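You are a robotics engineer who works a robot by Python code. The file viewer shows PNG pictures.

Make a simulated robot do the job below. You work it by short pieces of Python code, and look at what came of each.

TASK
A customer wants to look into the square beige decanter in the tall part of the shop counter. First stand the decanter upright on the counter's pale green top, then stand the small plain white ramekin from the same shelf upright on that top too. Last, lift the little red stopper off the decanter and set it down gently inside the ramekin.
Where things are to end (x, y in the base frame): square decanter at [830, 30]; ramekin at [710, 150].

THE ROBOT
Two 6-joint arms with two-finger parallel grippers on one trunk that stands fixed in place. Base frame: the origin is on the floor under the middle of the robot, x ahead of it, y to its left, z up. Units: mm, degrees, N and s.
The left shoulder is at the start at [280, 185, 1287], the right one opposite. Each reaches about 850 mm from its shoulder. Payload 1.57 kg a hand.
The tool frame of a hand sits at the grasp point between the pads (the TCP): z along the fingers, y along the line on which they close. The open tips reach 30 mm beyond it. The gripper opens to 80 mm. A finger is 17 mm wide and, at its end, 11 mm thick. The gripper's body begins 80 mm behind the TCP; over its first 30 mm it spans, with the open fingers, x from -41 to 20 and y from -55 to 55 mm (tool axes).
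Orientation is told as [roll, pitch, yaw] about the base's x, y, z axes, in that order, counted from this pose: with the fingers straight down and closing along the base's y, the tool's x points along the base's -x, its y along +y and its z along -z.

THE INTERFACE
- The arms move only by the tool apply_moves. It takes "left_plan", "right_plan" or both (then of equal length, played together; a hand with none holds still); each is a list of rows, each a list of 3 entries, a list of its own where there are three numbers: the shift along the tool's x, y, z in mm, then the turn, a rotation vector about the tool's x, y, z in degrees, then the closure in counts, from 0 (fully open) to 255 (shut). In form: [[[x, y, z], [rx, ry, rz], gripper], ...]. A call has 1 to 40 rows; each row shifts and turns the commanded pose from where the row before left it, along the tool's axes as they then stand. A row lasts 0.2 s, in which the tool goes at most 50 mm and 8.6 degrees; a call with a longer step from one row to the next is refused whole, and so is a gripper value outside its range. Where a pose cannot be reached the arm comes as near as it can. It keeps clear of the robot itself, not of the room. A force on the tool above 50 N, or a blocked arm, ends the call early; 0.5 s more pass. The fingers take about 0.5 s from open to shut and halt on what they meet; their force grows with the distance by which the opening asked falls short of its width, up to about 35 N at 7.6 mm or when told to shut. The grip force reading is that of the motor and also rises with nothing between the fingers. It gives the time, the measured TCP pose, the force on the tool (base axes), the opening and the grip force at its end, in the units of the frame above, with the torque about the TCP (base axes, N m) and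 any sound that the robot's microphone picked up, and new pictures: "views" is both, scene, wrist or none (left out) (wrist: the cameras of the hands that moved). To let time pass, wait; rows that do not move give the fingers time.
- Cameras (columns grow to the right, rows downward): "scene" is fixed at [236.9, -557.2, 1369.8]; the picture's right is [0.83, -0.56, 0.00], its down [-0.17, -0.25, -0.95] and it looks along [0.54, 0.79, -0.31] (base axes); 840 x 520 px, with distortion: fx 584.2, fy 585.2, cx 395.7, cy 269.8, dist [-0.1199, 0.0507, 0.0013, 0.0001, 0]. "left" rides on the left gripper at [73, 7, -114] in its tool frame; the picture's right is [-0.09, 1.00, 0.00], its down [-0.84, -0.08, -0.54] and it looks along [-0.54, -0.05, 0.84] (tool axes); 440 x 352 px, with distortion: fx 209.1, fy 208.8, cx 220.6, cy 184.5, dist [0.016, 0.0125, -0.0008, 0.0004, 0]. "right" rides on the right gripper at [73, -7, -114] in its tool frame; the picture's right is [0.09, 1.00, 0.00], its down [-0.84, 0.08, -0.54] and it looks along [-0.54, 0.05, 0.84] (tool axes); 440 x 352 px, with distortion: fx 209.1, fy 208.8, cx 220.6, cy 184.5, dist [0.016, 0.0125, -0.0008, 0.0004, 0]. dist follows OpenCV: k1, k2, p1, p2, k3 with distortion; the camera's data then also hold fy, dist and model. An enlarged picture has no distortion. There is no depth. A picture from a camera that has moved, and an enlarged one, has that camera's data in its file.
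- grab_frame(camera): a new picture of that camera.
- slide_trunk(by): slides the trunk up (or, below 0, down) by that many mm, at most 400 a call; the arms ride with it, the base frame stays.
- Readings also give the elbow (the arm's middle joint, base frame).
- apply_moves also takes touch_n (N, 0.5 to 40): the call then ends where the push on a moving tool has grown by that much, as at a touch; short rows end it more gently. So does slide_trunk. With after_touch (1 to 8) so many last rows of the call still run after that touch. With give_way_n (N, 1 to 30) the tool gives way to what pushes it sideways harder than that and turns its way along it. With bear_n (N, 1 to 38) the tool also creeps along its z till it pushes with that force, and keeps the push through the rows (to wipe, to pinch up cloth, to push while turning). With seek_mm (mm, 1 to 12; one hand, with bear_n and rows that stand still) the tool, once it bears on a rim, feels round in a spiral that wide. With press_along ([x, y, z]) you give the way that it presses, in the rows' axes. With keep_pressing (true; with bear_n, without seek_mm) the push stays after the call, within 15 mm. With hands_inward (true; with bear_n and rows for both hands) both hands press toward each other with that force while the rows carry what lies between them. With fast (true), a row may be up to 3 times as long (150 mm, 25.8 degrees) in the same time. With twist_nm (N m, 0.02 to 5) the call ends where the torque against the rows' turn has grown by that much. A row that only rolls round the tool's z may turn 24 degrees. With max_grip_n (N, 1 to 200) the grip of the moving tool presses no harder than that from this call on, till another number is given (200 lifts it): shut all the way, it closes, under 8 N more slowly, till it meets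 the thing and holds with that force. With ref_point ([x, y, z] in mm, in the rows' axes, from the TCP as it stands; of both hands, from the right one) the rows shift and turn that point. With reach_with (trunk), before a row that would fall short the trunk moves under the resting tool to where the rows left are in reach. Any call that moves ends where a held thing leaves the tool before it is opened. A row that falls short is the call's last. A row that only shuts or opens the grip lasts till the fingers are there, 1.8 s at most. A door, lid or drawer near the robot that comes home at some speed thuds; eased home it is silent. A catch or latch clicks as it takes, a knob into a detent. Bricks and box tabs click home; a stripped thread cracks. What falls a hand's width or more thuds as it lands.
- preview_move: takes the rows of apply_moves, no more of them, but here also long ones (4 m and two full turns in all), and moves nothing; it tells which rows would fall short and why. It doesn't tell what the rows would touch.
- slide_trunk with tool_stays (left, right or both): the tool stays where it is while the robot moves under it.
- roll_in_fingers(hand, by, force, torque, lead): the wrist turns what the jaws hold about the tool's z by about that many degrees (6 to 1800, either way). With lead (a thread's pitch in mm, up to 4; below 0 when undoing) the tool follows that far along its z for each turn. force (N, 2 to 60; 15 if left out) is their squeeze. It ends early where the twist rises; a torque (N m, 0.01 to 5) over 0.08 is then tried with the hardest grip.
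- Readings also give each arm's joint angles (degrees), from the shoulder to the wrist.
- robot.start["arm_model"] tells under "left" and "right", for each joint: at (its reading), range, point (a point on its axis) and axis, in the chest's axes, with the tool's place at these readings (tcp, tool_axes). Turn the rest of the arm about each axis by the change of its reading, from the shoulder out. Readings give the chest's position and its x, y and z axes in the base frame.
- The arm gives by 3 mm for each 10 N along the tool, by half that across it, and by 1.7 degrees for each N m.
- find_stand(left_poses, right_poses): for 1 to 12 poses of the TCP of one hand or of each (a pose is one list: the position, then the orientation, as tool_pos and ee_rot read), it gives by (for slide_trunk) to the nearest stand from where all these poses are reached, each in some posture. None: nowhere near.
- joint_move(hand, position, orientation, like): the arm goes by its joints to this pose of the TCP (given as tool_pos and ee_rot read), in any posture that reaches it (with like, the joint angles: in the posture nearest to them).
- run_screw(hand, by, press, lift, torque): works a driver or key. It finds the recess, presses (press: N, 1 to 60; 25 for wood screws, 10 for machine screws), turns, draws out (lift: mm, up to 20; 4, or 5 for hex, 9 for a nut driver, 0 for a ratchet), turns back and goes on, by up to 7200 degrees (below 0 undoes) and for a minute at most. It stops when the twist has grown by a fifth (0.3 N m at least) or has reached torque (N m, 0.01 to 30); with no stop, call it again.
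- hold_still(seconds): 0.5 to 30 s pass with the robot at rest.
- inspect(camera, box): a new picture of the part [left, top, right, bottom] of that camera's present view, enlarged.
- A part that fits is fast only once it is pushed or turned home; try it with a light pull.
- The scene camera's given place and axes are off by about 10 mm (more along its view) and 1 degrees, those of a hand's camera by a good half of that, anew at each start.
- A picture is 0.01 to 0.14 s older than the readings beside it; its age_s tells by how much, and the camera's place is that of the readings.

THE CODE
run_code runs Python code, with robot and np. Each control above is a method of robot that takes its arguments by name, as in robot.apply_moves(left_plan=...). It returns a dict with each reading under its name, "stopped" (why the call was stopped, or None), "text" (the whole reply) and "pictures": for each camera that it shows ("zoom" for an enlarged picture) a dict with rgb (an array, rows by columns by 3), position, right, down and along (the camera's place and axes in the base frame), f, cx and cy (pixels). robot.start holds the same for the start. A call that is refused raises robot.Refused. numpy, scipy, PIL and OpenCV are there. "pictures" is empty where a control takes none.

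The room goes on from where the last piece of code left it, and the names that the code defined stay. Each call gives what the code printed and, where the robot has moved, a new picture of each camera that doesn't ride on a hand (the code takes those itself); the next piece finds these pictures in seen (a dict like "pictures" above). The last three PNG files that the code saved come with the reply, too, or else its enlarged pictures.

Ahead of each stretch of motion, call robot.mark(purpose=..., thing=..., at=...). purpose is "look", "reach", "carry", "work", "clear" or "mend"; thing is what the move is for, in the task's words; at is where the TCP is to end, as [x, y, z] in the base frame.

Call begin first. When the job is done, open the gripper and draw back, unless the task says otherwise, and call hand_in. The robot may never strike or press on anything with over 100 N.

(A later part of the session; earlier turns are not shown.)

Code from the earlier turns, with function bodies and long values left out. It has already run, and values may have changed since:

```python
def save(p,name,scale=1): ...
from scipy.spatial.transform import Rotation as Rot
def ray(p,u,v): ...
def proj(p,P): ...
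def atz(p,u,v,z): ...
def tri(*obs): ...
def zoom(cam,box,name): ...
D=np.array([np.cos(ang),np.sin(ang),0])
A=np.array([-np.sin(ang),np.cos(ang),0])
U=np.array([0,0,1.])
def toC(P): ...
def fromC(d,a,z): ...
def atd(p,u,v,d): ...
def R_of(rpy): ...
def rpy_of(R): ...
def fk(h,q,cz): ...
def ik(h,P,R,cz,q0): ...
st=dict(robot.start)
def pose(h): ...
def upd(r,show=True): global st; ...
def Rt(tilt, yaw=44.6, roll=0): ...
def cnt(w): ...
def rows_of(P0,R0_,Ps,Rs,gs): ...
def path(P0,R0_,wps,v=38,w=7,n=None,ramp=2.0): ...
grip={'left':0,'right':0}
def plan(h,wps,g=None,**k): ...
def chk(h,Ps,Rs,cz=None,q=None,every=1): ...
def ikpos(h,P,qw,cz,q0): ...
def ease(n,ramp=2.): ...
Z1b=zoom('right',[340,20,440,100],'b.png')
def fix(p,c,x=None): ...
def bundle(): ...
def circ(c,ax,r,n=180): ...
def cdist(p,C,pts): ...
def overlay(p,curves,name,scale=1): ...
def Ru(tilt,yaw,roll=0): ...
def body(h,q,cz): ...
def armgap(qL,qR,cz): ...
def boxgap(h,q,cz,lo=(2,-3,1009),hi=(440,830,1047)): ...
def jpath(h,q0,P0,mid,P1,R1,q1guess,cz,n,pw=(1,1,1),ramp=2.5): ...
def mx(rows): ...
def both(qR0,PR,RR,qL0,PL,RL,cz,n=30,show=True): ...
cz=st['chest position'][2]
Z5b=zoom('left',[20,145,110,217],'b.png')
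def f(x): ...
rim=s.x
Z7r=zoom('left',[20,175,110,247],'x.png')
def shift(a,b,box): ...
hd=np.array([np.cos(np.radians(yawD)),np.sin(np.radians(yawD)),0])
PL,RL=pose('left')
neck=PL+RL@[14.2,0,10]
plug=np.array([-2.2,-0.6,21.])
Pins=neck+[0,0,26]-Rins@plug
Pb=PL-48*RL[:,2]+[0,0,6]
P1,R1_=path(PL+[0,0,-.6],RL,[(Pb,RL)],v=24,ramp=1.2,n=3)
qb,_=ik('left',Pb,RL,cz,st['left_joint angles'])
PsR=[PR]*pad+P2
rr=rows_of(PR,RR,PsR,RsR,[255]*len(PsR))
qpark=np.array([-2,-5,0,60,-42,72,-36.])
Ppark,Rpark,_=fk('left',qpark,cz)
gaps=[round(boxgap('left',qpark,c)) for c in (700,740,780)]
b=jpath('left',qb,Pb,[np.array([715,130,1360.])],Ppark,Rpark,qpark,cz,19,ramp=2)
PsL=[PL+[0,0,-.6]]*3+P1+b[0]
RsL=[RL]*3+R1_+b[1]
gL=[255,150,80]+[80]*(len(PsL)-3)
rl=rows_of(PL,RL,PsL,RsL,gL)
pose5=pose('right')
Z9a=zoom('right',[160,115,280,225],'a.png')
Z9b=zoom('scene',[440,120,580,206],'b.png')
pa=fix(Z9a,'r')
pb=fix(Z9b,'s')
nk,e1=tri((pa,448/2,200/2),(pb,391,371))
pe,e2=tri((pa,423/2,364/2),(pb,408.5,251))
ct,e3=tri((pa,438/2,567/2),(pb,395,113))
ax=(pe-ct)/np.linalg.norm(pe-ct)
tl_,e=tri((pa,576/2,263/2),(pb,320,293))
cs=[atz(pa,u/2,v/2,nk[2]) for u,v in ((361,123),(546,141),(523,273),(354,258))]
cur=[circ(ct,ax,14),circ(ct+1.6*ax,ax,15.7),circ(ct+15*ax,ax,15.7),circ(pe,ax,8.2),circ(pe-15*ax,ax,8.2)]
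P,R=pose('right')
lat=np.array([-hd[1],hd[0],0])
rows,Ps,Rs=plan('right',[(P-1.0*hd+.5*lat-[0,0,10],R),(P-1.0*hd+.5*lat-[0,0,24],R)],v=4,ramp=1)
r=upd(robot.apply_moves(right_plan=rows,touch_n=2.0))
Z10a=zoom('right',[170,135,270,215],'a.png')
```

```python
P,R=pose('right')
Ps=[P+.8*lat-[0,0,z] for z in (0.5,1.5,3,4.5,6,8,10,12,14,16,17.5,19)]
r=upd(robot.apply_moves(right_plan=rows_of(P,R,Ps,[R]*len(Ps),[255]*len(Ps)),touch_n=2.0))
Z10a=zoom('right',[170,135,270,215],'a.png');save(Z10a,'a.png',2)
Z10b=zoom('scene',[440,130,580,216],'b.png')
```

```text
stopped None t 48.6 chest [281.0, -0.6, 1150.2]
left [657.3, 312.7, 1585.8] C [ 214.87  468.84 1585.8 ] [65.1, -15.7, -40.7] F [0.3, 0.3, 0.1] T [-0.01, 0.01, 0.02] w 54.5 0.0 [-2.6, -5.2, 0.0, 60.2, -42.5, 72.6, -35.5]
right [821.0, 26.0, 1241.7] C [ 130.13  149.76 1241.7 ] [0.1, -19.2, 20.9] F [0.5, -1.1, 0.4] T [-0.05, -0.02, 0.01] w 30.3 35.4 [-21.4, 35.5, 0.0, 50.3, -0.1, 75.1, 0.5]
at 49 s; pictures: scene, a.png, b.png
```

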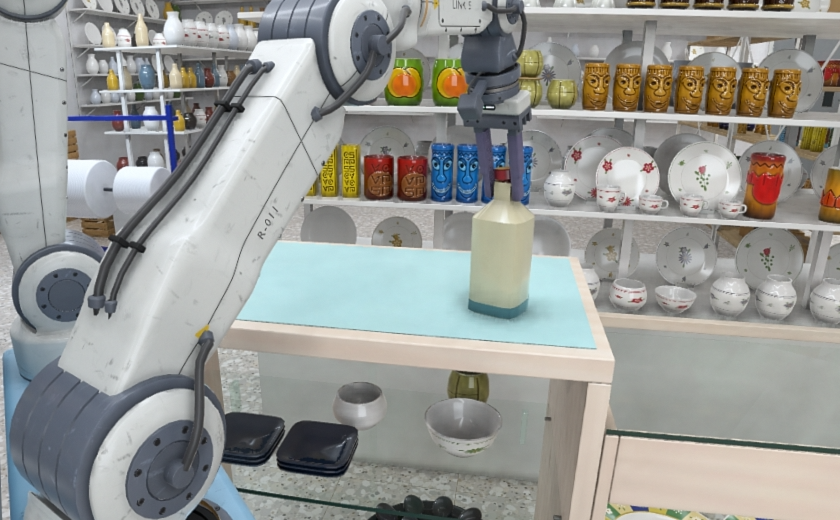

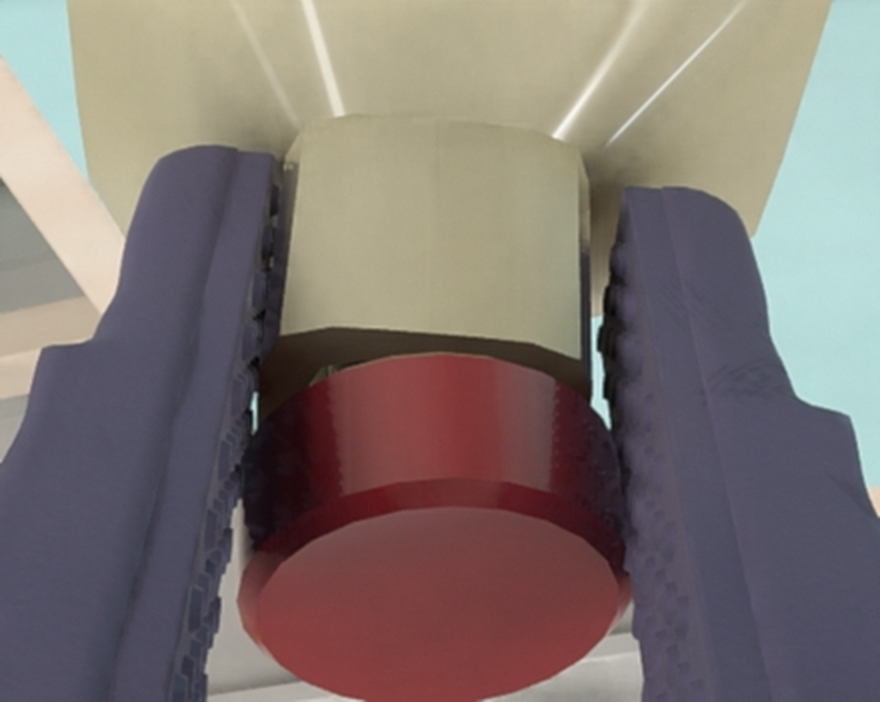

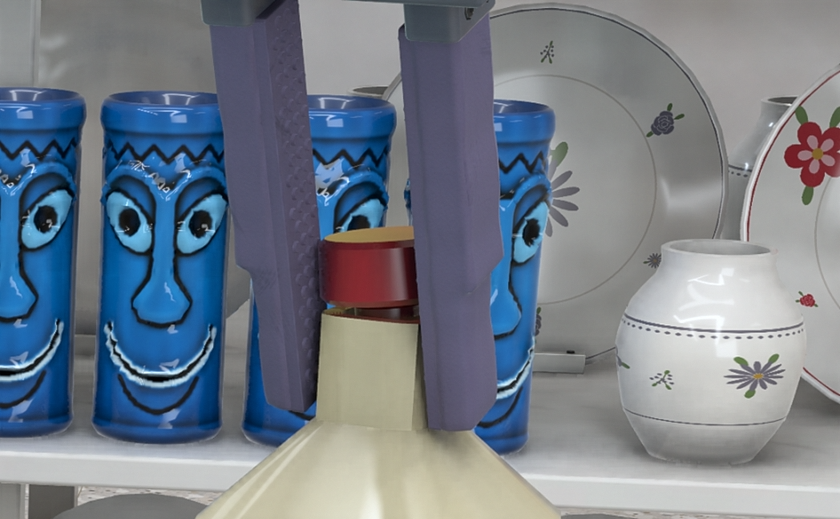

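```python
rc=fromC(rim[0],rim[1],0)
prof=[(813.4,38.2),(813,42),(800,46.5),(785,51),(775,50.5),(764,44),(753.5,32)]
cur=[circ(rc+z*U,U,r_) for z,r_ in prof]
overlay(fix(Z5b,'l'),cur,'a.png',2);overlay(fix(Z1b,'r'),cur,'b.png',2);overlay(fix(Z7r,'l'),cur,'c.png',2)
def cloud(h,q,cz):
    p,r,pts=fk(h,q,cz);out={}
    fa=(pts[5]-pts[4]);fa/=np.linalg.norm(fa)
    q2=np.array(q,float);q2[5]+=1;a6=Rot.from_matrix(fk(h,q2,cz)[1]@r.T).as_rotvec();a6/=np.linalg.norm(a6)
    out['fore']=np.vstack([circ(pts[4]+(pts[5]-pts[4])*t,fa,40,24) for t in np.linspace(0,.95,14)])
    out['wrist']=np.vstack([circ(pts[5]+a6*t,a6,35,24) for t in np.linspace(-50,50,5)])
    out['flange']=np.vstack([circ(p-t*r[:,2],r[:,2],42,24) for t in (125,150,175)])
    out['body']=np.array([p+r@[x,y,z] for x in (-41,20) for y in (-55,0,55) for z in (-80,-125)])
    out['cam']=np.array([p+r@[x,y,z] for x,z in ((58,-120),(88,-100),(104,-126),(74,-146)) for y in (-27,-7,13)])
    return out
def gaps(h,q,cz):
    res={}
    for nm,c in cloud(h,q,cz).items():
        c=toC(c)
        for ob,lo,hi in (('top',(2,-3,1009),(440,830,1047)),('plates',(45,376,750),(172,640,795)),('shelf',(18,26,745),(430,800,754))):
            g=np.linalg.norm(np.maximum(0,np.maximum(np.array(lo)-c,c-np.array(hi))),axis=1).min()
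            if ob not in res or g<res[ob][0]: res[ob]=(round(g),nm)
        g=np.hypot(np.maximum(0,np.hypot(c[:,0]-200,c[:,1]-191)-68),np.maximum(0,c[:,2]-816)).min()
        if 'bowl' not in res or g<res['bowl'][0]: res['bowl']=(round(g),nm)
    return res
def rimgrasp(th,psi,sl=16,h=11,rim=rim):
    yaw=44.6+psi;hd=np.array([np.cos(np.radians(yaw)),np.sin(np.radians(yaw)),0]);left=np.array([-hd[1],hd[0],0])
    R=Rt(th,yaw,-sl);up=np.cos(np.radians(sl))*U+np.sin(np.radians(sl))*left
    t=np.radians(th);Lc=(h+8.5*np.cos(t))/np.tan(t)+17*np.sin(t);stip=Lc/2-8.5*np.sin(t)
    sag=rim[3]-np.sqrt(rim[3]**2-(Lc/2)**2);rmid=(rim[3]-sag+rim[3]+4)/2
    tip=fromC(*rim[:3])-left*rmid+hd*stip-up*h
    assert abs(R[:,1]@up)<1e-6
    return tip-30*R[:,2],R,up,hd,left
for th,psi,c in ((25,10,760),(25,10,720),(22,10,760),(25,15,760),(25,15,790)):
    P,R,up,hd_,lf=rimgrasp(th,psi)
    print(th,psi,c,toC(P))
    for nm,Pq,Rq in (('grasp',P,R),('hover',P+up*12-35*R[:,2],R),('lift',P+50*U-15*D,Rot.from_rotvec(-A*np.radians(8)).as_matrix()@R),('out',P+50*U-310*D,Rot.from_rotvec(-A*np.radians(8)).as_matrix()@R)):
        q,e=ik('right',Pq,Rq,c,[-40,30,0,90,0,-20,0]);print('  ',nm,q.round(),round(e,1),gaps('right',q,c))
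```

```text
25 10 760 [248.84 353.34 815.02]
   grasp [-40.  28.   0.  95. -37. -11.  16.] 0.0 {'top': (24, 'fore'), 'plates': (20, 'body'), 'shelf': (18, 'cam'), 'bowl': (46, 'body')}
   hover [-40.  21.   0. 101. -42. -10.  21.] 0.0 {'top': (20, 'wrist'), 'plates': (41, 'cam'), 'shelf': (44, 'cam'), 'bowl': (73, 'body')}
   lift [-40.  22.   0. 100. -24. -17.   3.] 0.0 {'top': (21, 'fore'), 'plates': (45, 'cam'), 'shelf': (47, 'cam'), 'bowl': (64, 'cam')}
   out [-20. -18.   0. 147. -64. -37.  31.] 44.0 {'top': (110, 'body'), 'plates': (176, 'body'), 'shelf': (167, 'cam'), 'bowl': (245, 'body')}
25 10 720 [248.84 353.34 815.02]
   grasp [-40.  25.   0.  91. -73.  -7.  53.] 0.0 {'top': (34, 'fore'), 'plates': (20, 'body'), 'shelf': (18, 'cam'), 'bowl': (46, 'body')}
   hover [-40.  18.   0.  96. -86.  -7.  65.] 0.0 {'top': (17, 'wrist'), 'plates': (41, 'cam'), 'shelf': (44, 'cam'), 'bowl': (73, 'body')}
   lift [-40.  20.   0.  95. -39. -11.  18.] 0.0 {'top': (25, 'wrist'), 'plates': (45, 'cam'), 'shelf': (47, 'cam'), 'bowl': (64, 'cam')}
   out [-17. -18.   0. 147. -62. -44.  28.] 54.7 {'top': (130, 'body'), 'plates': (167, 'body'), 'shelf': (151, 'cam'), 'bowl': (238, 'body')}
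22 10 760 [251.34 354.67 813.63]
   grasp [-40.  28.   0.  96. -31. -16.   9.] 0.0 {'top': (31, 'fore'), 'plates': (14, 'body'), 'shelf': (9, 'cam'), 'bowl': (42, 'body')}
   hover [-40.  21.   0. 103. -33. -15.  11.] 0.0 {'top': (31, 'fore'), 'plates': (39, 'body'), 'shelf': (33, 'cam'), 'bowl': (67, 'body')}
   lift [-39.  23.   0. 101. -23. -22.   1.] 0.0 {'top': (29, 'fore'), 'plates': (43, 'cam'), 'shelf': (38, 'cam'), 'bowl': (60, 'cam')}
   out [-19. -18.   0. 147. -64. -38.  30.] 42.8 {'top': (108, 'body'), 'plates': (176, 'body'), 'shelf': (165, 'cam'), 'bowl': (245, 'body')}
25 15 760 [252.02 353.41 815.02]
   grasp [-38.  29.   0.  93. -61. -15.  37.] 0.0 {'top': (22, 'fore'), 'plates': (20, 'body'), 'shelf': (18, 'cam'), 'bowl': (40, 'body')}
   hover [-37.  22.   0.  99. -66. -15.  41.] 0.0 {'top': (16, 'wrist'), 'plates': (46, 'body'), 'shelf': (44, 'cam'), 'bowl': (65, 'cam')}
   lift [-37.  23.   0.  98. -44. -20.  19.] 0.0 {'top': (20, 'fore'), 'plates': (55, 'cam'), 'shelf': (47, 'cam'), 'bowl': (51, 'cam')}
   out [-16. -18.   0. 147. -71. -42.  33.] 32.7 {'top': (112, 'body'), 'plates': (184, 'body'), 'shelf': (169, 'cam'), 'bowl': (248, 'body')}
25 15 790 [252.02 353.41 815.02]
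   grasp [-38.  31.   0.  96. -48. -18.  23.] 0.0 {'top': (14, 'fore'), 'plates': (20, 'body'), 'shelf': (18, 'cam'), 'bowl': (40, 'body')}
   hover [-37.  24.   0. 102. -51. -18.  26.] 0.0 {'top': (14, 'fore'), 'plates': (46, 'body'), 'shelf': (44, 'cam'), 'bowl': (65, 'cam')}
   lift [-37.  26.   0. 101. -36. -24.  11.] 0.0 {'top': (14, 'fore'), 'plates': (55, 'cam'), 'shelf': (47, 'cam'), 'bowl': (51, 'cam')}
   out [-18. -18.   0. 147. -73. -37.  36.] 35.9 {'top': (99, 'body'), 'plates': (193, 'body'), 'shelf': (184, 'cam'), 'bowl': (255, 'body')}
at 49 s; pictures: a.png, b.png, c.png
```

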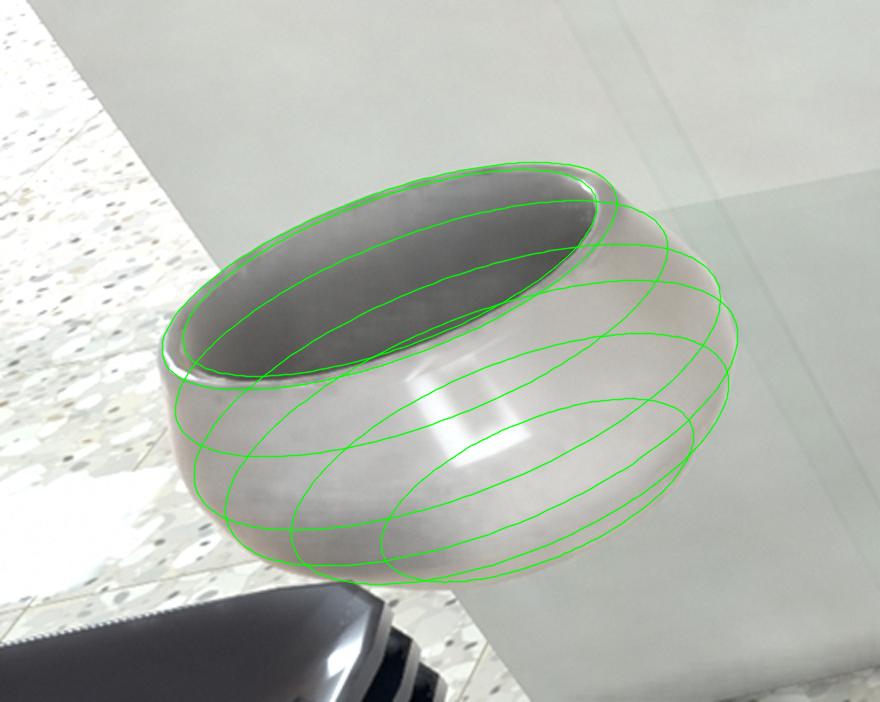

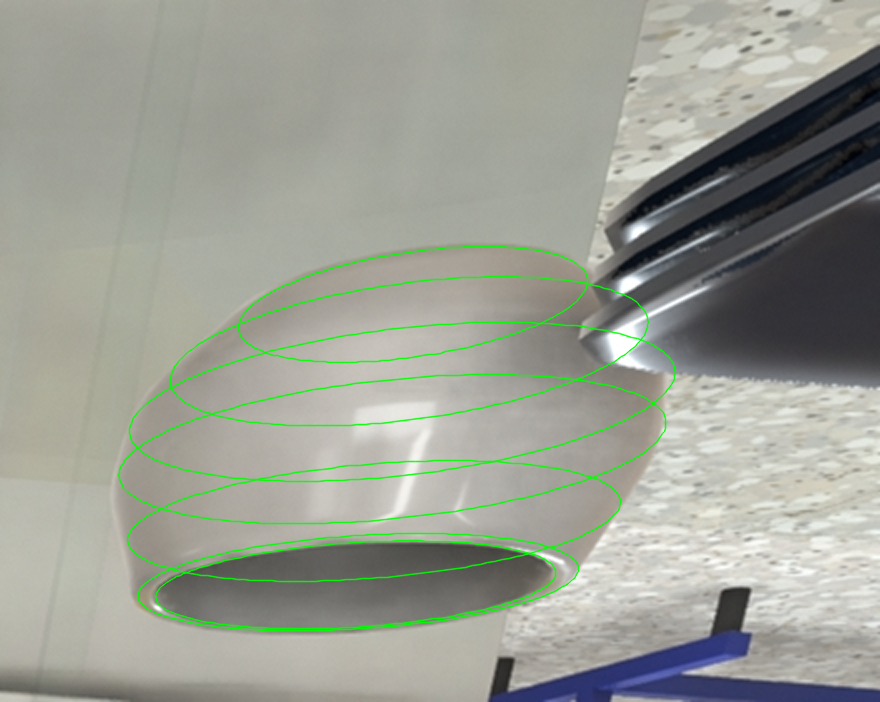

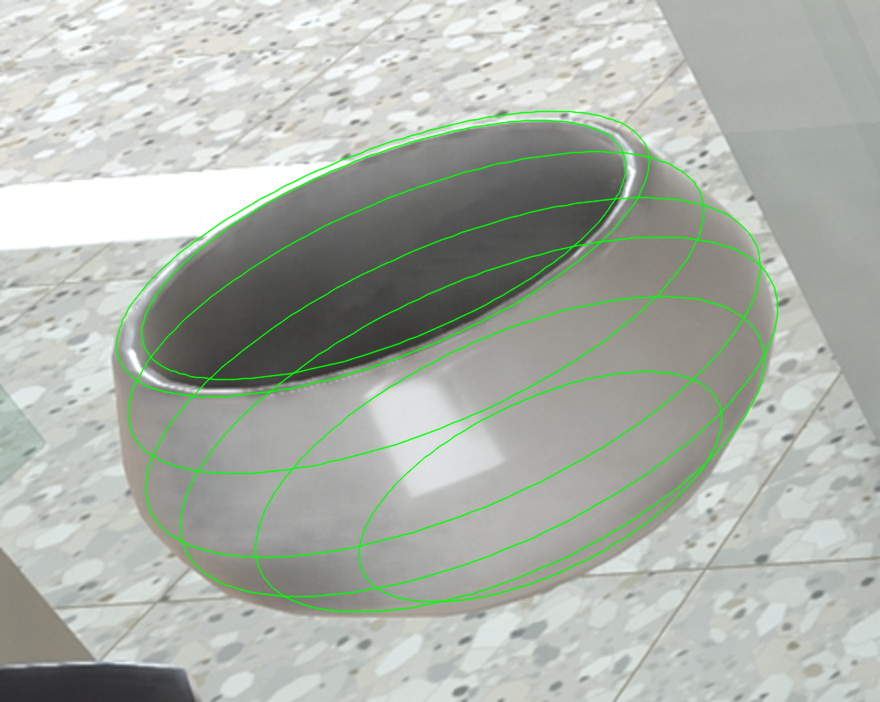

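```python
czl=750
Pg,Rg,up,hg,lf=rimgrasp(24,12,sl=21,h=11)
print(toC(Pg),rpy_of(Rg))
Ppre,Rpre=fromC(-65,150,885),Rt(18,44.6-12,-12)
def entry(Pg,Rg): return [(fromC(40,260,872),Rt(17,44.6,-18)),(fromC(140,325,858),Rt(20,44.6+10,-21)),(Pg+up*12-35*Rg[:,2],Rg),(Pg,Rg)]
rel=Rg.T@(fromC(*rim[:3])-Pg);relax=Rg.T@U
prof=[(0,42),(-13,47.5),(-28,52),(-38,50.5),(-49,44),(-60,33)]
def ramgaps(P,R):
    c=toC(np.vstack([circ(P+R@(rel+relax*z),R@relax,r_,36) for z,r_ in prof]));res={}
    for ob,lo,hi in (('top',(2,-3,1009),(440,830,1047)),('plates',(45,376,750),(172,640,795)),('shelf',(18,26,745),(430,800,753)),('wall',(2,-3,0),(440,27,1010))):
        res[ob]=round(np.linalg.norm(np.maximum(0,np.maximum(np.array(lo)-c,c-np.array(hi))),axis=1).min())
    res['bowl']=round(np.hypot(np.maximum(0,np.hypot(c[:,0]-200,c[:,1]-191)-68),np.maximum(0,c[:,2]-816)).min())
    return res
Ps,Rs=path(Ppre,Rpre,entry(Pg,Rg),v=30)
q,e=ik('right',Ppre,Rpre,czl,[0,0,0,130,-70,-30,30]);qpre=q;print('pre',q.round(),e)
for p,r_ in zip(Ps,Rs):
    q,e=ik('right',p,r_,czl,q);print(toC(p).round(),q.round(),round(e,1),gaps('right',q,czl))
rz=lambda a:Rot.from_euler('z',a,degrees=True).as_matrix()
pit=lambda a:Rot.from_rotvec(-A*np.radians(a)).as_matrix()
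def exitw(Pg,Rg): return [(Pg+22*U-2*D-3*A,pit(3)@Rg),(Pg+54*U-20*D-18*A,pit(8)@Rg),(Pg+58*U-130*D-55*A,rz(-4)@pit(8)@Rg),(Pg+58*U-230*D-125*A,rz(-14)@pit(6)@Rg),(fromC(-100,110,873),rz(-24)@Rg)]
Ps,Rs=path(Pg,Rg,exitw(Pg,Rg),v=25)
for p,r_ in zip(Ps,Rs):
    q,e=ik('right',p,r_,czl,q);print(toC(p).round(),q.round(),round(e,1),min(gaps('right',q,czl).values()),ramgaps(p,r_))
PR,RR=pose('right');Pw=PR-50*RR[:,2]+[0,0,6];qw,_=ik('right',Pw,RR,cz,st['right_joint angles'])
a=jpath('right',qw,Pw,[fromC(40,158,1312)],Ppre+[0,0,400],Rpre,qpre,cz,17,pw=(2.5,1,2.5))
for p,r_,q in zip(*a): print(toC(p).round(),rpy_of(r_).round(),q.round())
```

```text
[250.83 353.82 814.52] [-43.34 -58.53  95.43]
pre [  8. -15.   0. 137. -75. -36.  47.] 1.5888317875874646e-13
[-61. 156. 885.] [  6. -15.   0. 137. -74. -35.  46.] 0.0 {'top': (134, 'body'), 'plates': (245, 'body'), 'shelf': (194, 'body'), 'bowl': (272, 'body')}
[-47. 173. 883.] [  2. -15.   0. 138. -70. -33.  42.] 0.0 {'top': (127, 'body'), 'plates': (228, 'body'), 'shelf': (183, 'body'), 'bowl': (262, 'body')}
[-29. 194. 881.] [ -4. -14.   0. 138. -64. -30.  37.] 0.0 {'top': (113, 'body'), 'plates': (204, 'body'), 'shelf': (169, 'body'), 'bowl': (249, 'body')}
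[ -9. 215. 878.] [-10. -13.   0. 137. -57. -28.  31.] 0.0 {'top': (96, 'body'), 'plates': (180, 'body'), 'shelf': (155, 'body'), 'bowl': (235, 'body')}
[ 11. 235. 876.] [-15. -11.   0. 136. -51. -27.  24.] 0.0 {'top': (81, 'body'), 'plates': (156, 'body'), 'shelf': (140, 'body'), 'bowl': (217, 'body')}
[ 33. 254. 873.] [-20.  -8.   0. 135. -44. -26.  17.] 0.0 {'top': (69, 'body'), 'plates': (133, 'body'), 'shelf': (124, 'cam'), 'bowl': (199, 'body')}
[ 55. 272. 870.] [-24.  -5.   0. 132. -40. -25.  13.] 0.0 {'top': (62, 'body'), 'plates': (110, 'body'), 'shelf': (104, 'cam'), 'bowl': (177, 'body')}
[ 78. 288. 867.] [-27.  -2.   0. 129. -38. -24.  11.] 0.0 {'top': (57, 'body'), 'plates': (89, 'body'), 'shelf': (86, 'cam'), 'bowl': (156, 'body')}
[102. 304. 864.] [-30.   2.   0. 125. -37. -23.   9.] 0.0 {'top': (52, 'body'), 'plates': (70, 'body'), 'shelf': (69, 'cam'), 'bowl': (136, 'body')}
[127. 318. 860.] [-33.   6.   0. 120. -37. -21.   9.] 0.0 {'top': (54, 'body'), 'plates': (56, 'body'), 'shelf': (57, 'cam'), 'bowl': (117, 'body')}
[152. 331. 856.] [-35.   9.   0. 116. -37. -19.   9.] 0.0 {'top': (45, 'wrist'), 'plates': (50, 'body'), 'shelf': (51, 'cam'), 'bowl': (102, 'body')}
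[177. 344. 851.] [-38.  13.   0. 110. -35. -16.   8.] 0.0 {'top': (31, 'wrist'), 'plates': (47, 'body'), 'shelf': (46, 'cam'), 'bowl': (91, 'body')}
[203. 354. 844.] [-40.  18.   0. 105. -35. -13.   9.] 0.0 {'top': (27, 'wrist'), 'plates': (42, 'body'), 'shelf': (43, 'cam'), 'bowl': (81, 'body')}
[229. 356. 833.] [-40.  23.   0.  99. -38. -11.  12.] 0.0 {'top': (28, 'fore'), 'plates': (31, 'body'), 'shelf': (33, 'cam'), 'bowl': (65, 'cam')}
[246. 355. 819.] [-40.  26.   0.  96. -36. -12.  10.] 0.0 {'top': (29, 'fore'), 'plates': (18, 'body'), 'shelf': (20, 'cam'), 'bowl': (52, 'body')}
[251. 354. 815.] [-40.  27.   0.  95. -36. -12.   9.] 0.0 {'top': (30, 'fore'), 'plates': (13, 'body'), 'shelf': (15, 'cam'), 'bowl': (47, 'body')}
[251. 353. 821.] [-40.  27.   0.  95. -35. -12.   9.] 0.0 (18, 'body') {'top': 189, 'plates': 26, 'shelf': 6, 'wall': 310, 'bowl': 85}
[248. 350. 839.] [-39.  25.   0.  96. -33. -14.   7.] 0.0 (26, 'fore') {'top': 169, 'plates': 27, 'shelf': 23, 'wall': 307, 'bowl': 81}
[240. 342. 861.] [-38.  23.   0.  97. -33. -16.   7.] 0.0 (23, 'fore') {'top': 145, 'plates': 30, 'shelf': 43, 'wall': 299, 'bowl': 73}
[221. 331. 870.] [-37.  20.   0. 102. -31. -20.   4.] 0.0 (31, 'wrist') {'top': 135, 'plates': 23, 'shelf': 51, 'wall': 288, 'bowl': 61}
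[198. 323. 871.] [-36.  16.   0. 107. -29. -21.   2.] 0.0 (33, 'wrist') {'top': 133, 'plates': 13, 'shelf': 53, 'wall': 280, 'bowl': 52}
[174. 316. 872.] [-34.  12.   0. 112. -28. -22.   1.] 0.0 (42, 'wrist') {'top': 133, 'plates': 13, 'shelf': 54, 'wall': 273, 'bowl': 48}
[150. 310. 872.] [-33.   9.   0. 117. -28. -24.   0.] 0.0 (48, 'body') {'top': 132, 'plates': 14, 'shelf': 54, 'wall': 266, 'bowl': 46}
[126. 301. 873.] [-31.   5.   0. 121. -29. -25.   1.] 0.0 (48, 'body') {'top': 132, 'plates': 17, 'shelf': 54, 'wall': 258, 'bowl': 47}
[104. 290. 873.] [-29.   2.   0. 125. -29. -25.   1.] 0.0 (48, 'body') {'top': 132, 'plates': 24, 'shelf': 54, 'wall': 247, 'bowl': 48}
[ 83. 277. 873.] [-27.  -1.   0. 128. -30. -25.   1.] 0.0 (54, 'body') {'top': 132, 'plates': 33, 'shelf': 55, 'wall': 233, 'bowl': 50}
[ 63. 263. 873.] [-25.  -4.   0. 131. -32. -25.   3.] 0.0 (58, 'body') {'top': 133, 'plates': 44, 'shelf': 55, 'wall': 219, 'bowl': 53}
[ 43. 247. 873.] [-22.  -6.   0. 133. -35. -25.   5.] 0.0 (62, 'body') {'top': 133, 'plates': 57, 'shelf': 55, 'wall': 203, 'bowl': 59}
[ 24. 231. 873.] [-18.  -9.   0. 135. -38. -25.   8.] 0.0 (72, 'body') {'top': 133, 'plates': 71, 'shelf': 56, 'wall': 187, 'bowl': 67}
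[  5. 216. 873.] [-14. -11.   0. 136. -46. -25.  15.] 0.0 (84, 'body') {'top': 134, 'plates': 88, 'shelf': 58, 'wall': 171, 'bowl': 77}
[-14. 199. 873.] [ -9. -13.   0. 137. -54. -25.  22.] 0.0 (97, 'body') {'top': 134, 'plates': 107, 'shelf': 59, 'wall': 154, 'bowl': 90}
[-32. 182. 873.] [ -4. -14.   0. 138. -62. -27.  28.] 0.0 (112, 'body') {'top': 135, 'plates': 128, 'shelf': 60, 'wall': 139, 'bowl': 105}
[-50. 165. 873.] [  1. -15.   0. 138. -70. -29.  34.] 0.0 (127, 'body') {'top': 135, 'plates': 150, 'shelf': 64, 'wall': 124, 'bowl': 121}
[-67. 147. 873.] [  6. -15.   0. 137. -76. -31.  39.] 0.0 (141, 'body') {'top': 137, 'plates': 173, 'shelf': 71, 'wall': 112, 'bowl': 137}
[-84. 129. 873.] [ 11. -15.   0. 136. -82. -34.  42.] 0.0 (155, 'body') {'top': 140, 'plates': 197, 'shelf': 81, 'wall': 102, 'bowl': 155}
[-96. 115. 873.] [ 15. -14.   0. 135. -85. -36.  44.] 0.0 (164, 'body') {'top': 144, 'plates': 214, 'shelf': 90, 'wall': 96, 'bowl': 168}
[-100.  110.  873.] [ 16. -14.   0. 135. -86. -36.  45.] 0.0 (168, 'body') {'top': 145, 'plates': 220, 'shelf': 92, 'wall': 94, 'bowl': 173}
[ 113.  156. 1296.] [  0. -20.  21.] [-21.  34.   0.  43.  -0.  84.   0.]
[ 105.  157. 1299.] [  0. -22.  21.] [-21.  29.   0.  50.  -0.  79.   0.]
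[  93.  157. 1303.] [ -0. -26.  20.] [-21.  23.   0.  61.  -0.  71.   1.]
[  80.  158. 1307.] [ -1. -30.  20.] [-20.  17.   0.  71.  -1.  62.   1.]
[  68.  158. 1309.] [ -2. -35.  20.] [-20.  12.   0.  80.  -3.  54.   2.]
[  55.  158. 1311.] [ -3. -40.  20.] [-20.   7.   0.  88.  -5.  46.   3.]
[  43.  158. 1312.] [ -5. -45.  22.] [-20.   2.   0.  96.  -8.  37.   5.]
[  31.  158. 1312.] [ -8. -50.  24.] [-20.  -2.   0. 104. -11.  29.   7.]
[  18.  158. 1311.] [-12. -54.  27.] [-20.  -6.   0. 111. -16.  21.  10.]
[   6.  157. 1309.] [-17. -59.  32.] [-18.  -9.   0. 117. -21.  12.  14.]
[  -6.  156. 1307.] [-22. -62.  39.] [-16. -12.   0. 123. -28.   4.  18.]
[ -18.  155. 1304.] [-28. -65.  46.] [-13. -14.   0. 129. -35.  -4.  22.]
[ -31.  154. 1300.] [-33. -68.  54.] [ -9. -15.   0. 133. -44. -12.  28.]
[ -43.  153. 1296.] [-37. -69.  60.] [ -4. -16.   0. 136. -54. -21.  34.]
[ -55.  151. 1290.] [-37. -69.  64.] [  2. -16.   0. 137. -65. -29.  41.]
[ -63.  150. 1286.] [-36. -69.  65.] [  6. -15.   0. 137. -73. -34.  45.]
[ -65.  150. 1285.] [-35. -68.  65.] [  8. -15.   0. 137. -75. -36.  47.]
at 49 s; pictures: none, as the robot has not moved
```

```python
P1,R1_=path(PR,RR,[(Pw,RR)],n=3,ramp=1.2)
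a=jpath('right',qw,Pw,[fromC(40,158,1312)],Ppre+[0,0,400],Rpre,qpre,cz,15,pw=(2.5,1,2.5),ramp=1.5)
Ps=[PR]*2+P1+a[0];Rs=[RR]*2+R1_+a[1];gs=[140,95]+[95]*8+[175]*(len(Ps)-10)
rows=rows_of(PR,RR,Ps,Rs,gs);print(mx(rows))
P2,R2=path(Ps[-1],Rs[-1],[(p+[0,0,400],r_) for p,r_ in entry(Pg,Rg)],v=30)
pv=robot.preview_move(right_plan=rows+rows_of(Ps[-1],Rs[-1],P2,R2,[175]*len(P2)));print(pv['text'])
assert 'every row' in pv['text'] and mx(rows)[1]<8.6
robot.mark(purpose='clear',thing='little red stopper',at=(Ppre+[0,0,400]).round().tolist())
r=upd(robot.apply_moves(right_plan=rows));grip['right']=175
Z11=zoom('scene',[440,130,580,216],'b.png')
assert not r['stopped'] and boxgap('left',st['left_joint angles'],750)>55
robot.mark(purpose='reach',thing='small plain white ramekin',at=Pg.round().tolist())
r=upd(robot.slide_trunk(by=-400));cz=st['chest position'][2]
R6p=robot.grab_frame(camera='right')['pictures']['right'];save(R6p,'r.png',2)
```

```text
(np.float64(30.4), np.float64(5.6))
every row is in reach
stopped None t 53.5 chest [280.9, -0.6, 1150.2]
left [657.1, 312.8, 1585.8] C [ 214.8   469.05 1585.8 ] [65.1, -15.7, -40.7] F [-0.7, -0.8, -0.1] T [-0.04, 0.0, -0.01] w 54.5 0.1 [-2.6, -5.2, 0.0, 60.2, -42.5, 72.6, -35.5]
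right [681.7, -111.1, 1286.1] C [ -65.32  149.95 1286.1 ] [-34.7, -68.5, 65.5] F [-0.3, 0.6, -0.3] T [-0.01, 0.0, -0.02] w 25.3 0.2 [7.7, -15.0, 0.0, 136.8, -75.3, -35.9, 46.9]
stopped None t 59.1 chest [279.6, -0.3, 750.9]
left [655.7, 313.6, 1187.4] C [ 214.37  470.6  1187.4 ] [65.1, -15.7, -40.7] F [0.2, 0.2, 0.3] T [0.01, -0.02, -0.01] w 54.5 0.0 [-2.5, -5.2, 0.0, 60.3, -42.5, 72.5, -35.5]
right [684.1, -111.3, 886.4] C [-63.76 148.12 886.4 ] [-34.8, -68.5, 65.6] F [-0.4, -0.7, 0.0] T [0.0, -0.02, -0.01] w 25.3 0.0 [7.6, -14.9, 0.0, 136.8, -75.1, -35.8, 46.6]
at 59 s; pictures: scene, b.png, r.png
```

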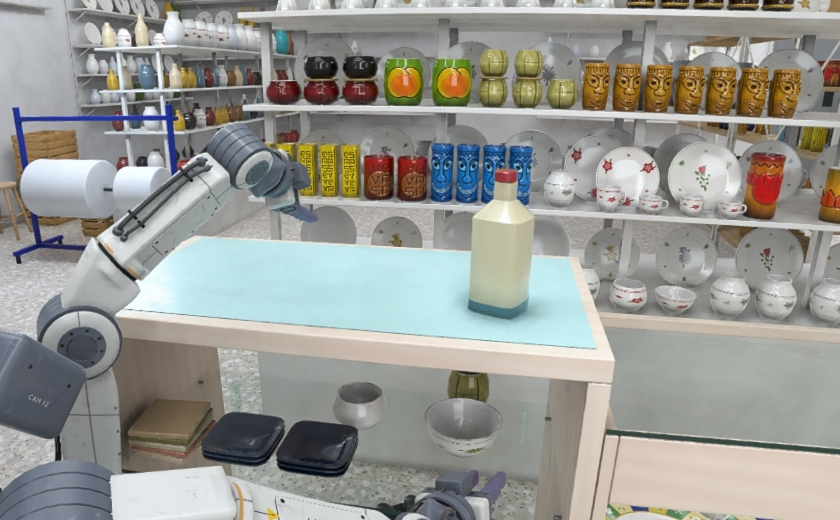

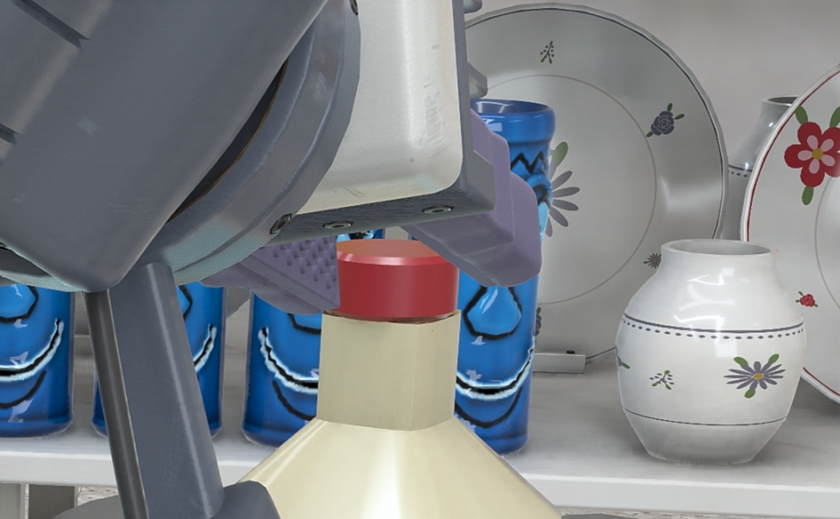

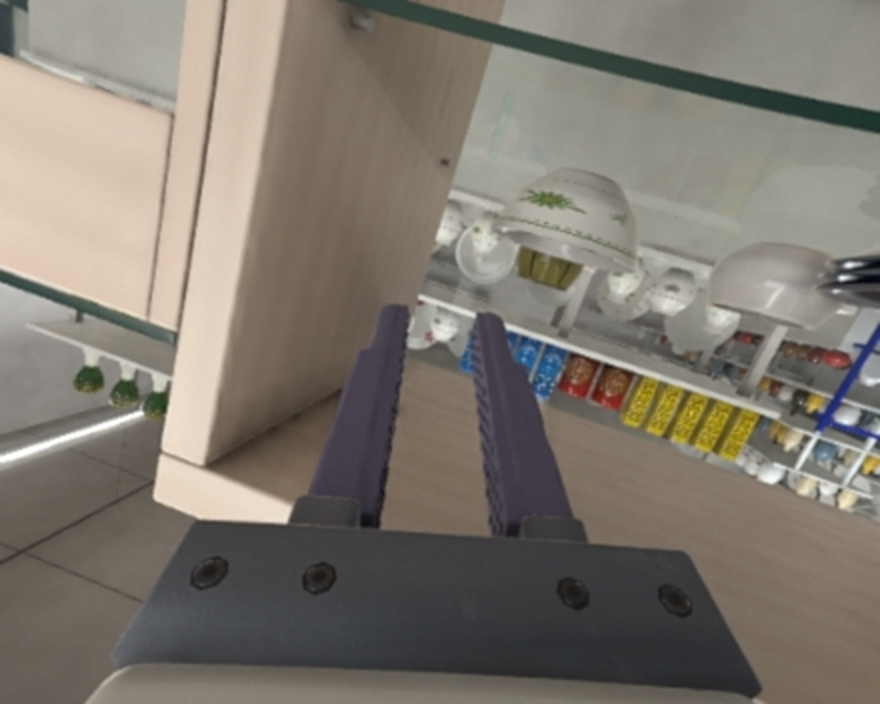

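```python
wps=entry(Pg,Rg)[:2]+[(Pg+up*12-55*Rg[:,2],Rg)]
rows,Ps,Rs=plan('right',wps,v=28,ramp=3)
q=st['right_joint angles']
for p,r_ in zip(Ps,Rs):
    q,e=ik('right',p,r_,cz,q);g=gaps('right',q,cz);print(toC(p).round(),q.round(),round(e,1),min(g.values()));assert min(g.values())[0]>15
assert 'every row' in robot.preview_move(right_plan=rows)['text']
r=upd(robot.apply_moves(right_plan=rows,views='wrist'));R7p=r['pictures']['right'];pose7=pose('right')
save(R7p,'r.png',2)
Z12a=zoom('right',[150,70,320,206],'a.png')
Z12b=zoom('scene',[290,350,470,462],'b.png')
prof=[(0,38.2),(0,42),(-13,47.5),(-28,52),(-38,50.5),(-49,44),(-60,33)]
cur=[circ(fromC(*rim[:3])+z*U,U,r_) for z,r_ in prof]
overlay(fix(Z12a,'r'),cur,'a.png',2)
```

```text
[-61. 152. 886.] [  7. -15.   0. 137. -75. -36.  46.] 0.0 (133, 'body')
[-53. 162. 885.] [  4. -15.   0. 137. -72. -34.  44.] 0.0 (129, 'body')
[-40. 179. 883.] [ -0. -15.   0. 138. -68. -32.  40.] 0.0 (121, 'body')
[-23. 199. 881.] [ -6. -14.   0. 138. -62. -30.  35.] 0.0 (107, 'body')
[ -5. 218. 878.] [-11. -12.   0. 137. -56. -28.  29.] 0.0 (93, 'body')
[ 13. 237. 876.] [-16. -10.   0. 136. -50. -27.  23.] 0.0 (79, 'body')
[ 33. 254. 873.] [-20.  -8.   0. 135. -44. -26.  17.] 0.0 (69, 'body')
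[ 53. 270. 870.] [-24.  -5.   0. 132. -40. -25.  13.] 0.0 (63, 'body')
[ 75. 286. 867.] [-27.  -2.   0. 129. -38. -24.  11.] 0.0 (59, 'body')
[ 97. 300. 864.] [-30.   1.   0. 126. -37. -23.   9.] 0.0 (52, 'body')
[119. 313. 861.] [-32.   4.   0. 122. -37. -22.   9.] 0.0 (53, 'body')
[142. 326. 858.] [-34.   8.   0. 118. -38. -21.  10.] 0.0 (52, 'body')
[164. 338. 854.] [-36.  11.   0. 113. -37. -17.   9.] 0.0 (35, 'wrist')
[184. 348. 850.] [-38.  14.   0. 108. -37. -14.  10.] 0.0 (26, 'wrist')
[195. 354. 847.] [-39.  16.   0. 106. -38. -12.  12.] 0.0 (22, 'wrist')
[199. 355. 847.] [-40.  17.   0. 105. -39. -12.  12.] 0.0 (21, 'wrist')
stopped None t 62.7 chest [279.6, -0.3, 750.8]
left [655.8, 313.8, 1187.0] C [ 214.58  470.67 1187.  ] [65.1, -15.7, -40.7] F [-1.2, 0.8, -0.3] T [0.01, -0.02, 0.03] w 54.5 0.1 [-2.5, -5.3, 0.0, 60.4, -42.5, 72.5, -35.5]
right [723.6, 221.1, 844.4] C [197.76 357.06 844.4 ] [-42.8, -58.6, 95.0] F [-1.2, 0.0, -0.7] T [-0.02, -0.01, -0.02] w 25.3 0.1 [-39.8, 16.8, 0.0, 105.5, -37.6, -12.0, 11.4]
at 63 s; pictures: scene, r.png, b.png, a.png
```

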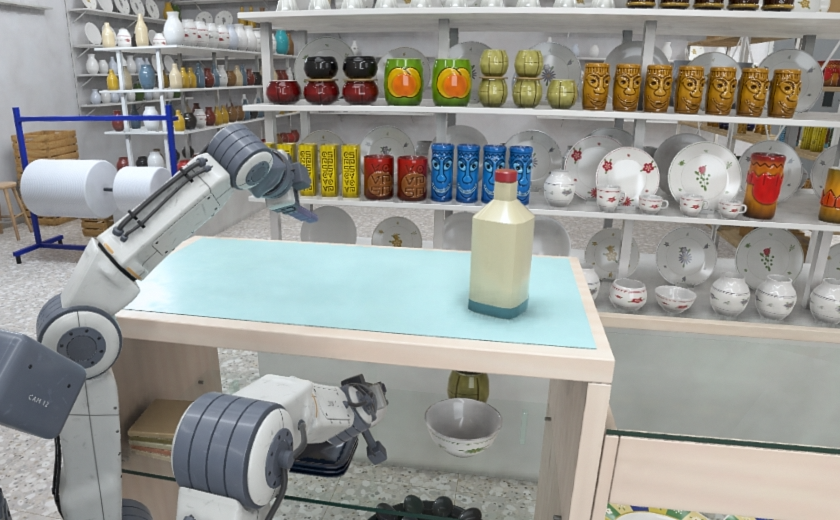

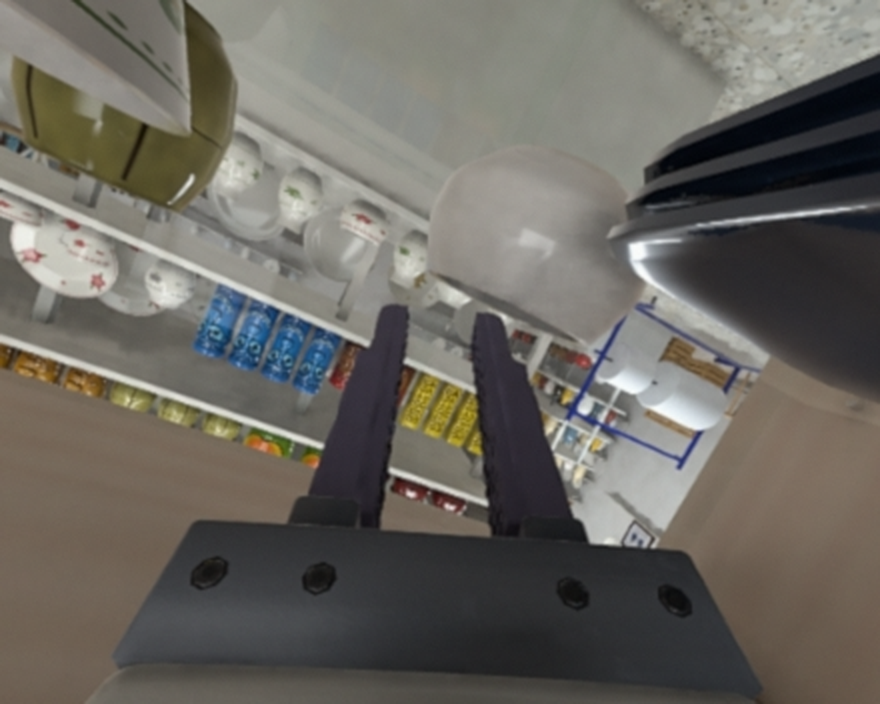

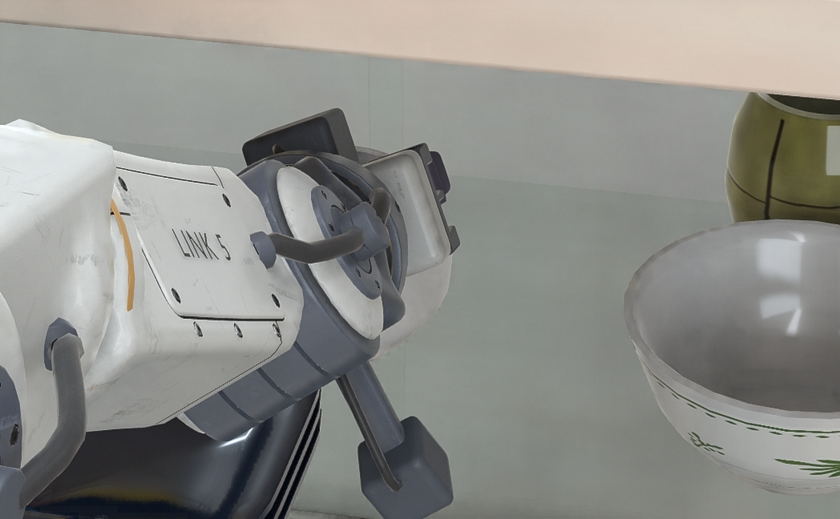

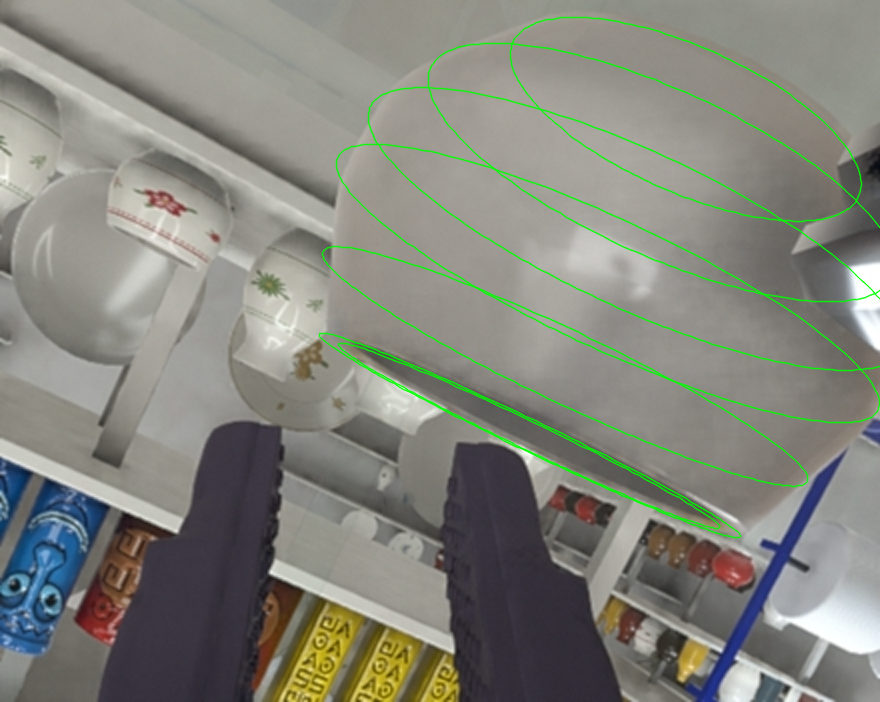

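```python
rim2=np.array([249.5,390.2,813.4,37.8])
wall=np.array([(39.7,-1.5),(45,-13),(49.3,-24),(50,-30),(48.5,-38),(42,-48),(31,-57),(0,-57)])
def walld(pts,c):
    w=pts-c;rz_=np.c_[np.hypot(w[:,0],w[:,1]),w[:,2]];a=wall[:-1];b=wall[1:]
    t=np.clip(((rz_[:,None]-a)*(b-a)).sum(2)/((b-a)**2).sum(1),0,1)
    return np.linalg.norm(a+t[...,None]*(b-a)-rz_[:,None],axis=2).min(1)-1.9
def fing(P,R,w,s):
    g=np.array([[x,s*(w/2+y*(11 if z>-5 else 16)),z] for x in np.linspace(-8.5,8.5,5) for y in np.linspace(0,1,5) for z in np.arange(-60,30.1,1.5)])
    return P+g@R.T
for h in (11,13):
    Pg,Rg,up,hg,lf=rimgrasp(24,12,sl=21,h=h,rim=rim2)
    rows,Ps,Rs=plan('right',[(Pg+up*12-12*Rg[:,2],Rg),(Pg,Rg)],v=8,ramp=1.5);q=st['right_joint angles']
    for p,r_ in zip(Ps,Rs):
        q,e=ik('right',p,r_,cz,q)
        print(toC(p).round(),[round(walld(fing(p,r_,25.3,s),fromC(*rim2[:3])).min(),1) for s in (1,-1)],gaps('right',q,cz))
    print([(w,[round(walld(fing(Pg,Rg,w,s),fromC(*rim2[:3])).min(),1) for s in (1,-1)]) for w in (20,16,12)])
    f_=fing(Pg,Rg,16,1);dd=walld(f_,fromC(*rim2[:3]));loc=(f_-Pg)@Rg
    print('tip',dd[loc[:,2]>10].min(),'back',dd[loc[:,2]<0].min())
```

```text
[200. 357. 844.] [np.float64(6.1), np.float64(19.7)] {'top': (23, 'wrist'), 'plates': (43, 'body'), 'shelf': (45, 'cam'), 'bowl': (84, 'body')}
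[208. 358. 844.] [np.float64(8.2), np.float64(17.5)] {'top': (23, 'wrist'), 'plates': (42, 'body'), 'shelf': (44, 'cam'), 'bowl': (81, 'cam')}
[215. 358. 842.] [np.float64(9.4), np.float64(15.2)] {'top': (25, 'wrist'), 'plates': (41, 'body'), 'shelf': (43, 'cam'), 'bowl': (76, 'cam')}
[222. 358. 839.] [np.float64(9.8), np.float64(12.7)] {'top': (26, 'fore'), 'plates': (38, 'body'), 'shelf': (40, 'cam'), 'bowl': (71, 'cam')}
[229. 358. 836.] [np.float64(8.0), np.float64(10.1)] {'top': (26, 'fore'), 'plates': (35, 'body'), 'shelf': (37, 'cam'), 'bowl': (67, 'cam')}
[235. 358. 833.] [np.float64(7.0), np.float64(8.0)] {'top': (25, 'fore'), 'plates': (31, 'body'), 'shelf': (33, 'cam'), 'bowl': (63, 'cam')}
[241. 358. 828.] [np.float64(5.3), np.float64(7.3)] {'top': (26, 'fore'), 'plates': (27, 'body'), 'shelf': (29, 'cam'), 'bowl': (59, 'cam')}
[246. 357. 823.] [np.float64(1.8), np.float64(7.0)] {'top': (27, 'fore'), 'plates': (21, 'body'), 'shelf': (23, 'cam'), 'bowl': (55, 'cam')}
[249. 355. 817.] [np.float64(-1.8), np.float64(6.7)] {'top': (30, 'fore'), 'plates': (15, 'body'), 'shelf': (17, 'cam'), 'bowl': (49, 'body')}
[251. 355. 815.] [np.float64(-1.7), np.float64(6.6)] {'top': (30, 'fore'), 'plates': (13, 'body'), 'shelf': (15, 'cam'), 'bowl': (47, 'body')}
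[(20, [np.float64(-1.6), np.float64(4.0)]), (16, [np.float64(-1.8), np.float64(2.0)]), (12, [np.float64(-1.6), np.float64(-0.0)])]
tip 1.5156263987032847 back -1.83758486174353
[200. 357. 844.] [np.float64(6.1), np.float64(19.6)] {'top': (23, 'wrist'), 'plates': (43, 'body'), 'shelf': (45, 'cam'), 'bowl': (84, 'body')}
[208. 358. 843.] [np.float64(8.1), np.float64(17.0)] {'top': (24, 'wrist'), 'plates': (42, 'body'), 'shelf': (44, 'cam'), 'bowl': (81, 'cam')}
[215. 359. 841.] [np.float64(9.3), np.float64(14.5)] {'top': (26, 'wrist'), 'plates': (40, 'body'), 'shelf': (42, 'cam'), 'bowl': (76, 'cam')}
[223. 359. 839.] [np.float64(9.5), np.float64(11.7)] {'top': (26, 'fore'), 'plates': (38, 'body'), 'shelf': (39, 'cam'), 'bowl': (71, 'cam')}
[230. 359. 835.] [np.float64(7.6), np.float64(9.0)] {'top': (26, 'fore'), 'plates': (34, 'body'), 'shelf': (36, 'cam'), 'bowl': (67, 'cam')}
[236. 359. 831.] [np.float64(6.5), np.float64(7.0)] {'top': (25, 'fore'), 'plates': (30, 'body'), 'shelf': (32, 'cam'), 'bowl': (63, 'cam')}
[242. 359. 827.] [np.float64(4.6), np.float64(6.3)] {'top': (26, 'fore'), 'plates': (26, 'body'), 'shelf': (27, 'cam'), 'bowl': (59, 'cam')}
[247. 358. 821.] [np.float64(1.1), np.float64(6.0)] {'top': (27, 'fore'), 'plates': (20, 'body'), 'shelf': (22, 'cam'), 'bowl': (55, 'cam')}
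[251. 356. 815.] [np.float64(-1.9), np.float64(5.7)] {'top': (30, 'fore'), 'plates': (13, 'body'), 'shelf': (15, 'cam'), 'bowl': (49, 'body')}
[253. 356. 813.] [np.float64(-1.9), np.float64(5.6)] {'top': (30, 'fore'), 'plates': (11, 'body'), 'shelf': (13, 'cam'), 'bowl': (47, 'body')}
[(20, [np.float64(-1.5), np.float64(2.9)]), (16, [np.float64(-1.8), np.float64(1.0)]), (12, [np.float64(-1.7), np.float64(-1.0)])]
tip 1.1597323787856757 back -1.8328564670096497
at 63 s; pictures: none, as the robot has not moved
```

```python
c2=fromC(*rim2[:3])
for th,sl in ((24,21),(27,21),(27,19),(30,20)):
  for h in (7,9,11):
    Pg,Rg,up,hg,lf=rimgrasp(th,12,sl=sl,h=h,rim=rim2);best=None
    for w in (21,25.3):
      for s_ in range(0,14,2):
        for l in range(-4,6,1):
            P=Pg+hg*s_+Rg[:,1]*l
            m=min(walld(fing(P,Rg,w,s),c2).min() for s in (1,-1))
            if best is None or m>best[0]: best=(round(m,1),w,s_,l,P)
    q,e=ik('right',best[4],Rg,cz,st['right_joint angles'])
    print(th,sl,h,best[:4],toC(best[4]),q.round(),gaps('right',q,cz))
```

```text
24 21 7 (np.float64(0.9), 25.3, 12, 4) [257.16 359.8  816.82] [-41.  28.   0.  93. -35. -11.   9.] {'top': (26, 'fore'), 'plates': (15, 'body'), 'shelf': (17, 'cam'), 'bowl': (51, 'cam')}
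24 21 9 (np.float64(-0.0), 25.3, 12, 4) [259.35 360.31 814.96] [-41.  29.   0.  93. -34. -11.   9.] {'top': (27, 'fore'), 'plates': (14, 'body'), 'shelf': (15, 'cam'), 'bowl': (51, 'cam')}
24 21 11 (np.float64(-0.9), 21, 10, 4) [259.56 360.53 813.09] [-41.  29.   0.  93. -34. -11.   8.] {'top': (28, 'fore'), 'plates': (12, 'body'), 'shelf': (14, 'cam'), 'bowl': (50, 'body')}
27 21 7 (np.float64(2.8), 25.3, 10, 3) [253.84 358.1  818.5 ] [-41.  27.   0.  92. -47.  -6.  22.] {'top': (20, 'fore'), 'plates': (21, 'body'), 'shelf': (27, 'cam'), 'bowl': (55, 'cam')}
27 21 9 (np.float64(1.9), 25.3, 12, 5) [257.36 360.61 815.92] [-42.  28.   0.  91. -45.  -6.  19.] {'top': (20, 'fore'), 'plates': (18, 'body'), 'shelf': (24, 'cam'), 'bowl': (55, 'cam')}
27 21 11 (np.float64(1.2), 25.3, 12, 5) [259.29 360.96 814.05] [-42.  29.   0.  91. -44.  -6.  18.] {'top': (20, 'fore'), 'plates': (17, 'body'), 'shelf': (22, 'cam'), 'bowl': (54, 'cam')}
27 19 7 (np.float64(3.4), 25.3, 10, 4) [253.68 358.85 818.36] [-41.  28.   0.  92. -58.  -7.  34.] {'top': (19, 'fore'), 'plates': (23, 'body'), 'shelf': (27, 'cam'), 'bowl': (54, 'body')}
27 19 9 (np.float64(2.7), 25.3, 10, 4) [255.62 359.18 816.47] [-41.  28.   0.  91. -57.  -7.  33.] {'top': (20, 'fore'), 'plates': (21, 'body'), 'shelf': (25, 'cam'), 'bowl': (53, 'body')}
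27 19 11 (np.float64(1.9), 25.3, 10, 4) [257.53 359.6  814.57] [-41.  28.   0.  91. -56.  -7.  32.] {'top': (20, 'fore'), 'plates': (19, 'body'), 'shelf': (23, 'cam'), 'bowl': (52, 'body')}
30 20 7 (np.float64(4.7), 25.3, 8, 3) [250.79 357.45 819.89] [ -42.   27.    0.   90. -103.   -4.   79.] {'top': (11, 'fore'), 'plates': (27, 'body'), 'shelf': (36, 'cam'), 'bowl': (59, 'cam')}
30 20 9 (np.float64(3.8), 25.3, 10, 5) [254.1  359.84 817.33] [ -42.   28.    0.   90. -103.   -3.   79.] {'top': (13, 'fore'), 'plates': (25, 'body'), 'shelf': (33, 'cam'), 'bowl': (59, 'cam')}
30 20 11 (np.float64(3.3), 25.3, 10, 5) [255.83 360.03 815.45] [ -42.   28.    0.   89. -101.   -3.   77.] {'top': (14, 'fore'), 'plates': (23, 'body'), 'shelf': (32, 'cam'), 'bowl': (58, 'body')}
at 63 s; pictures: none, as the robot has not moved
```

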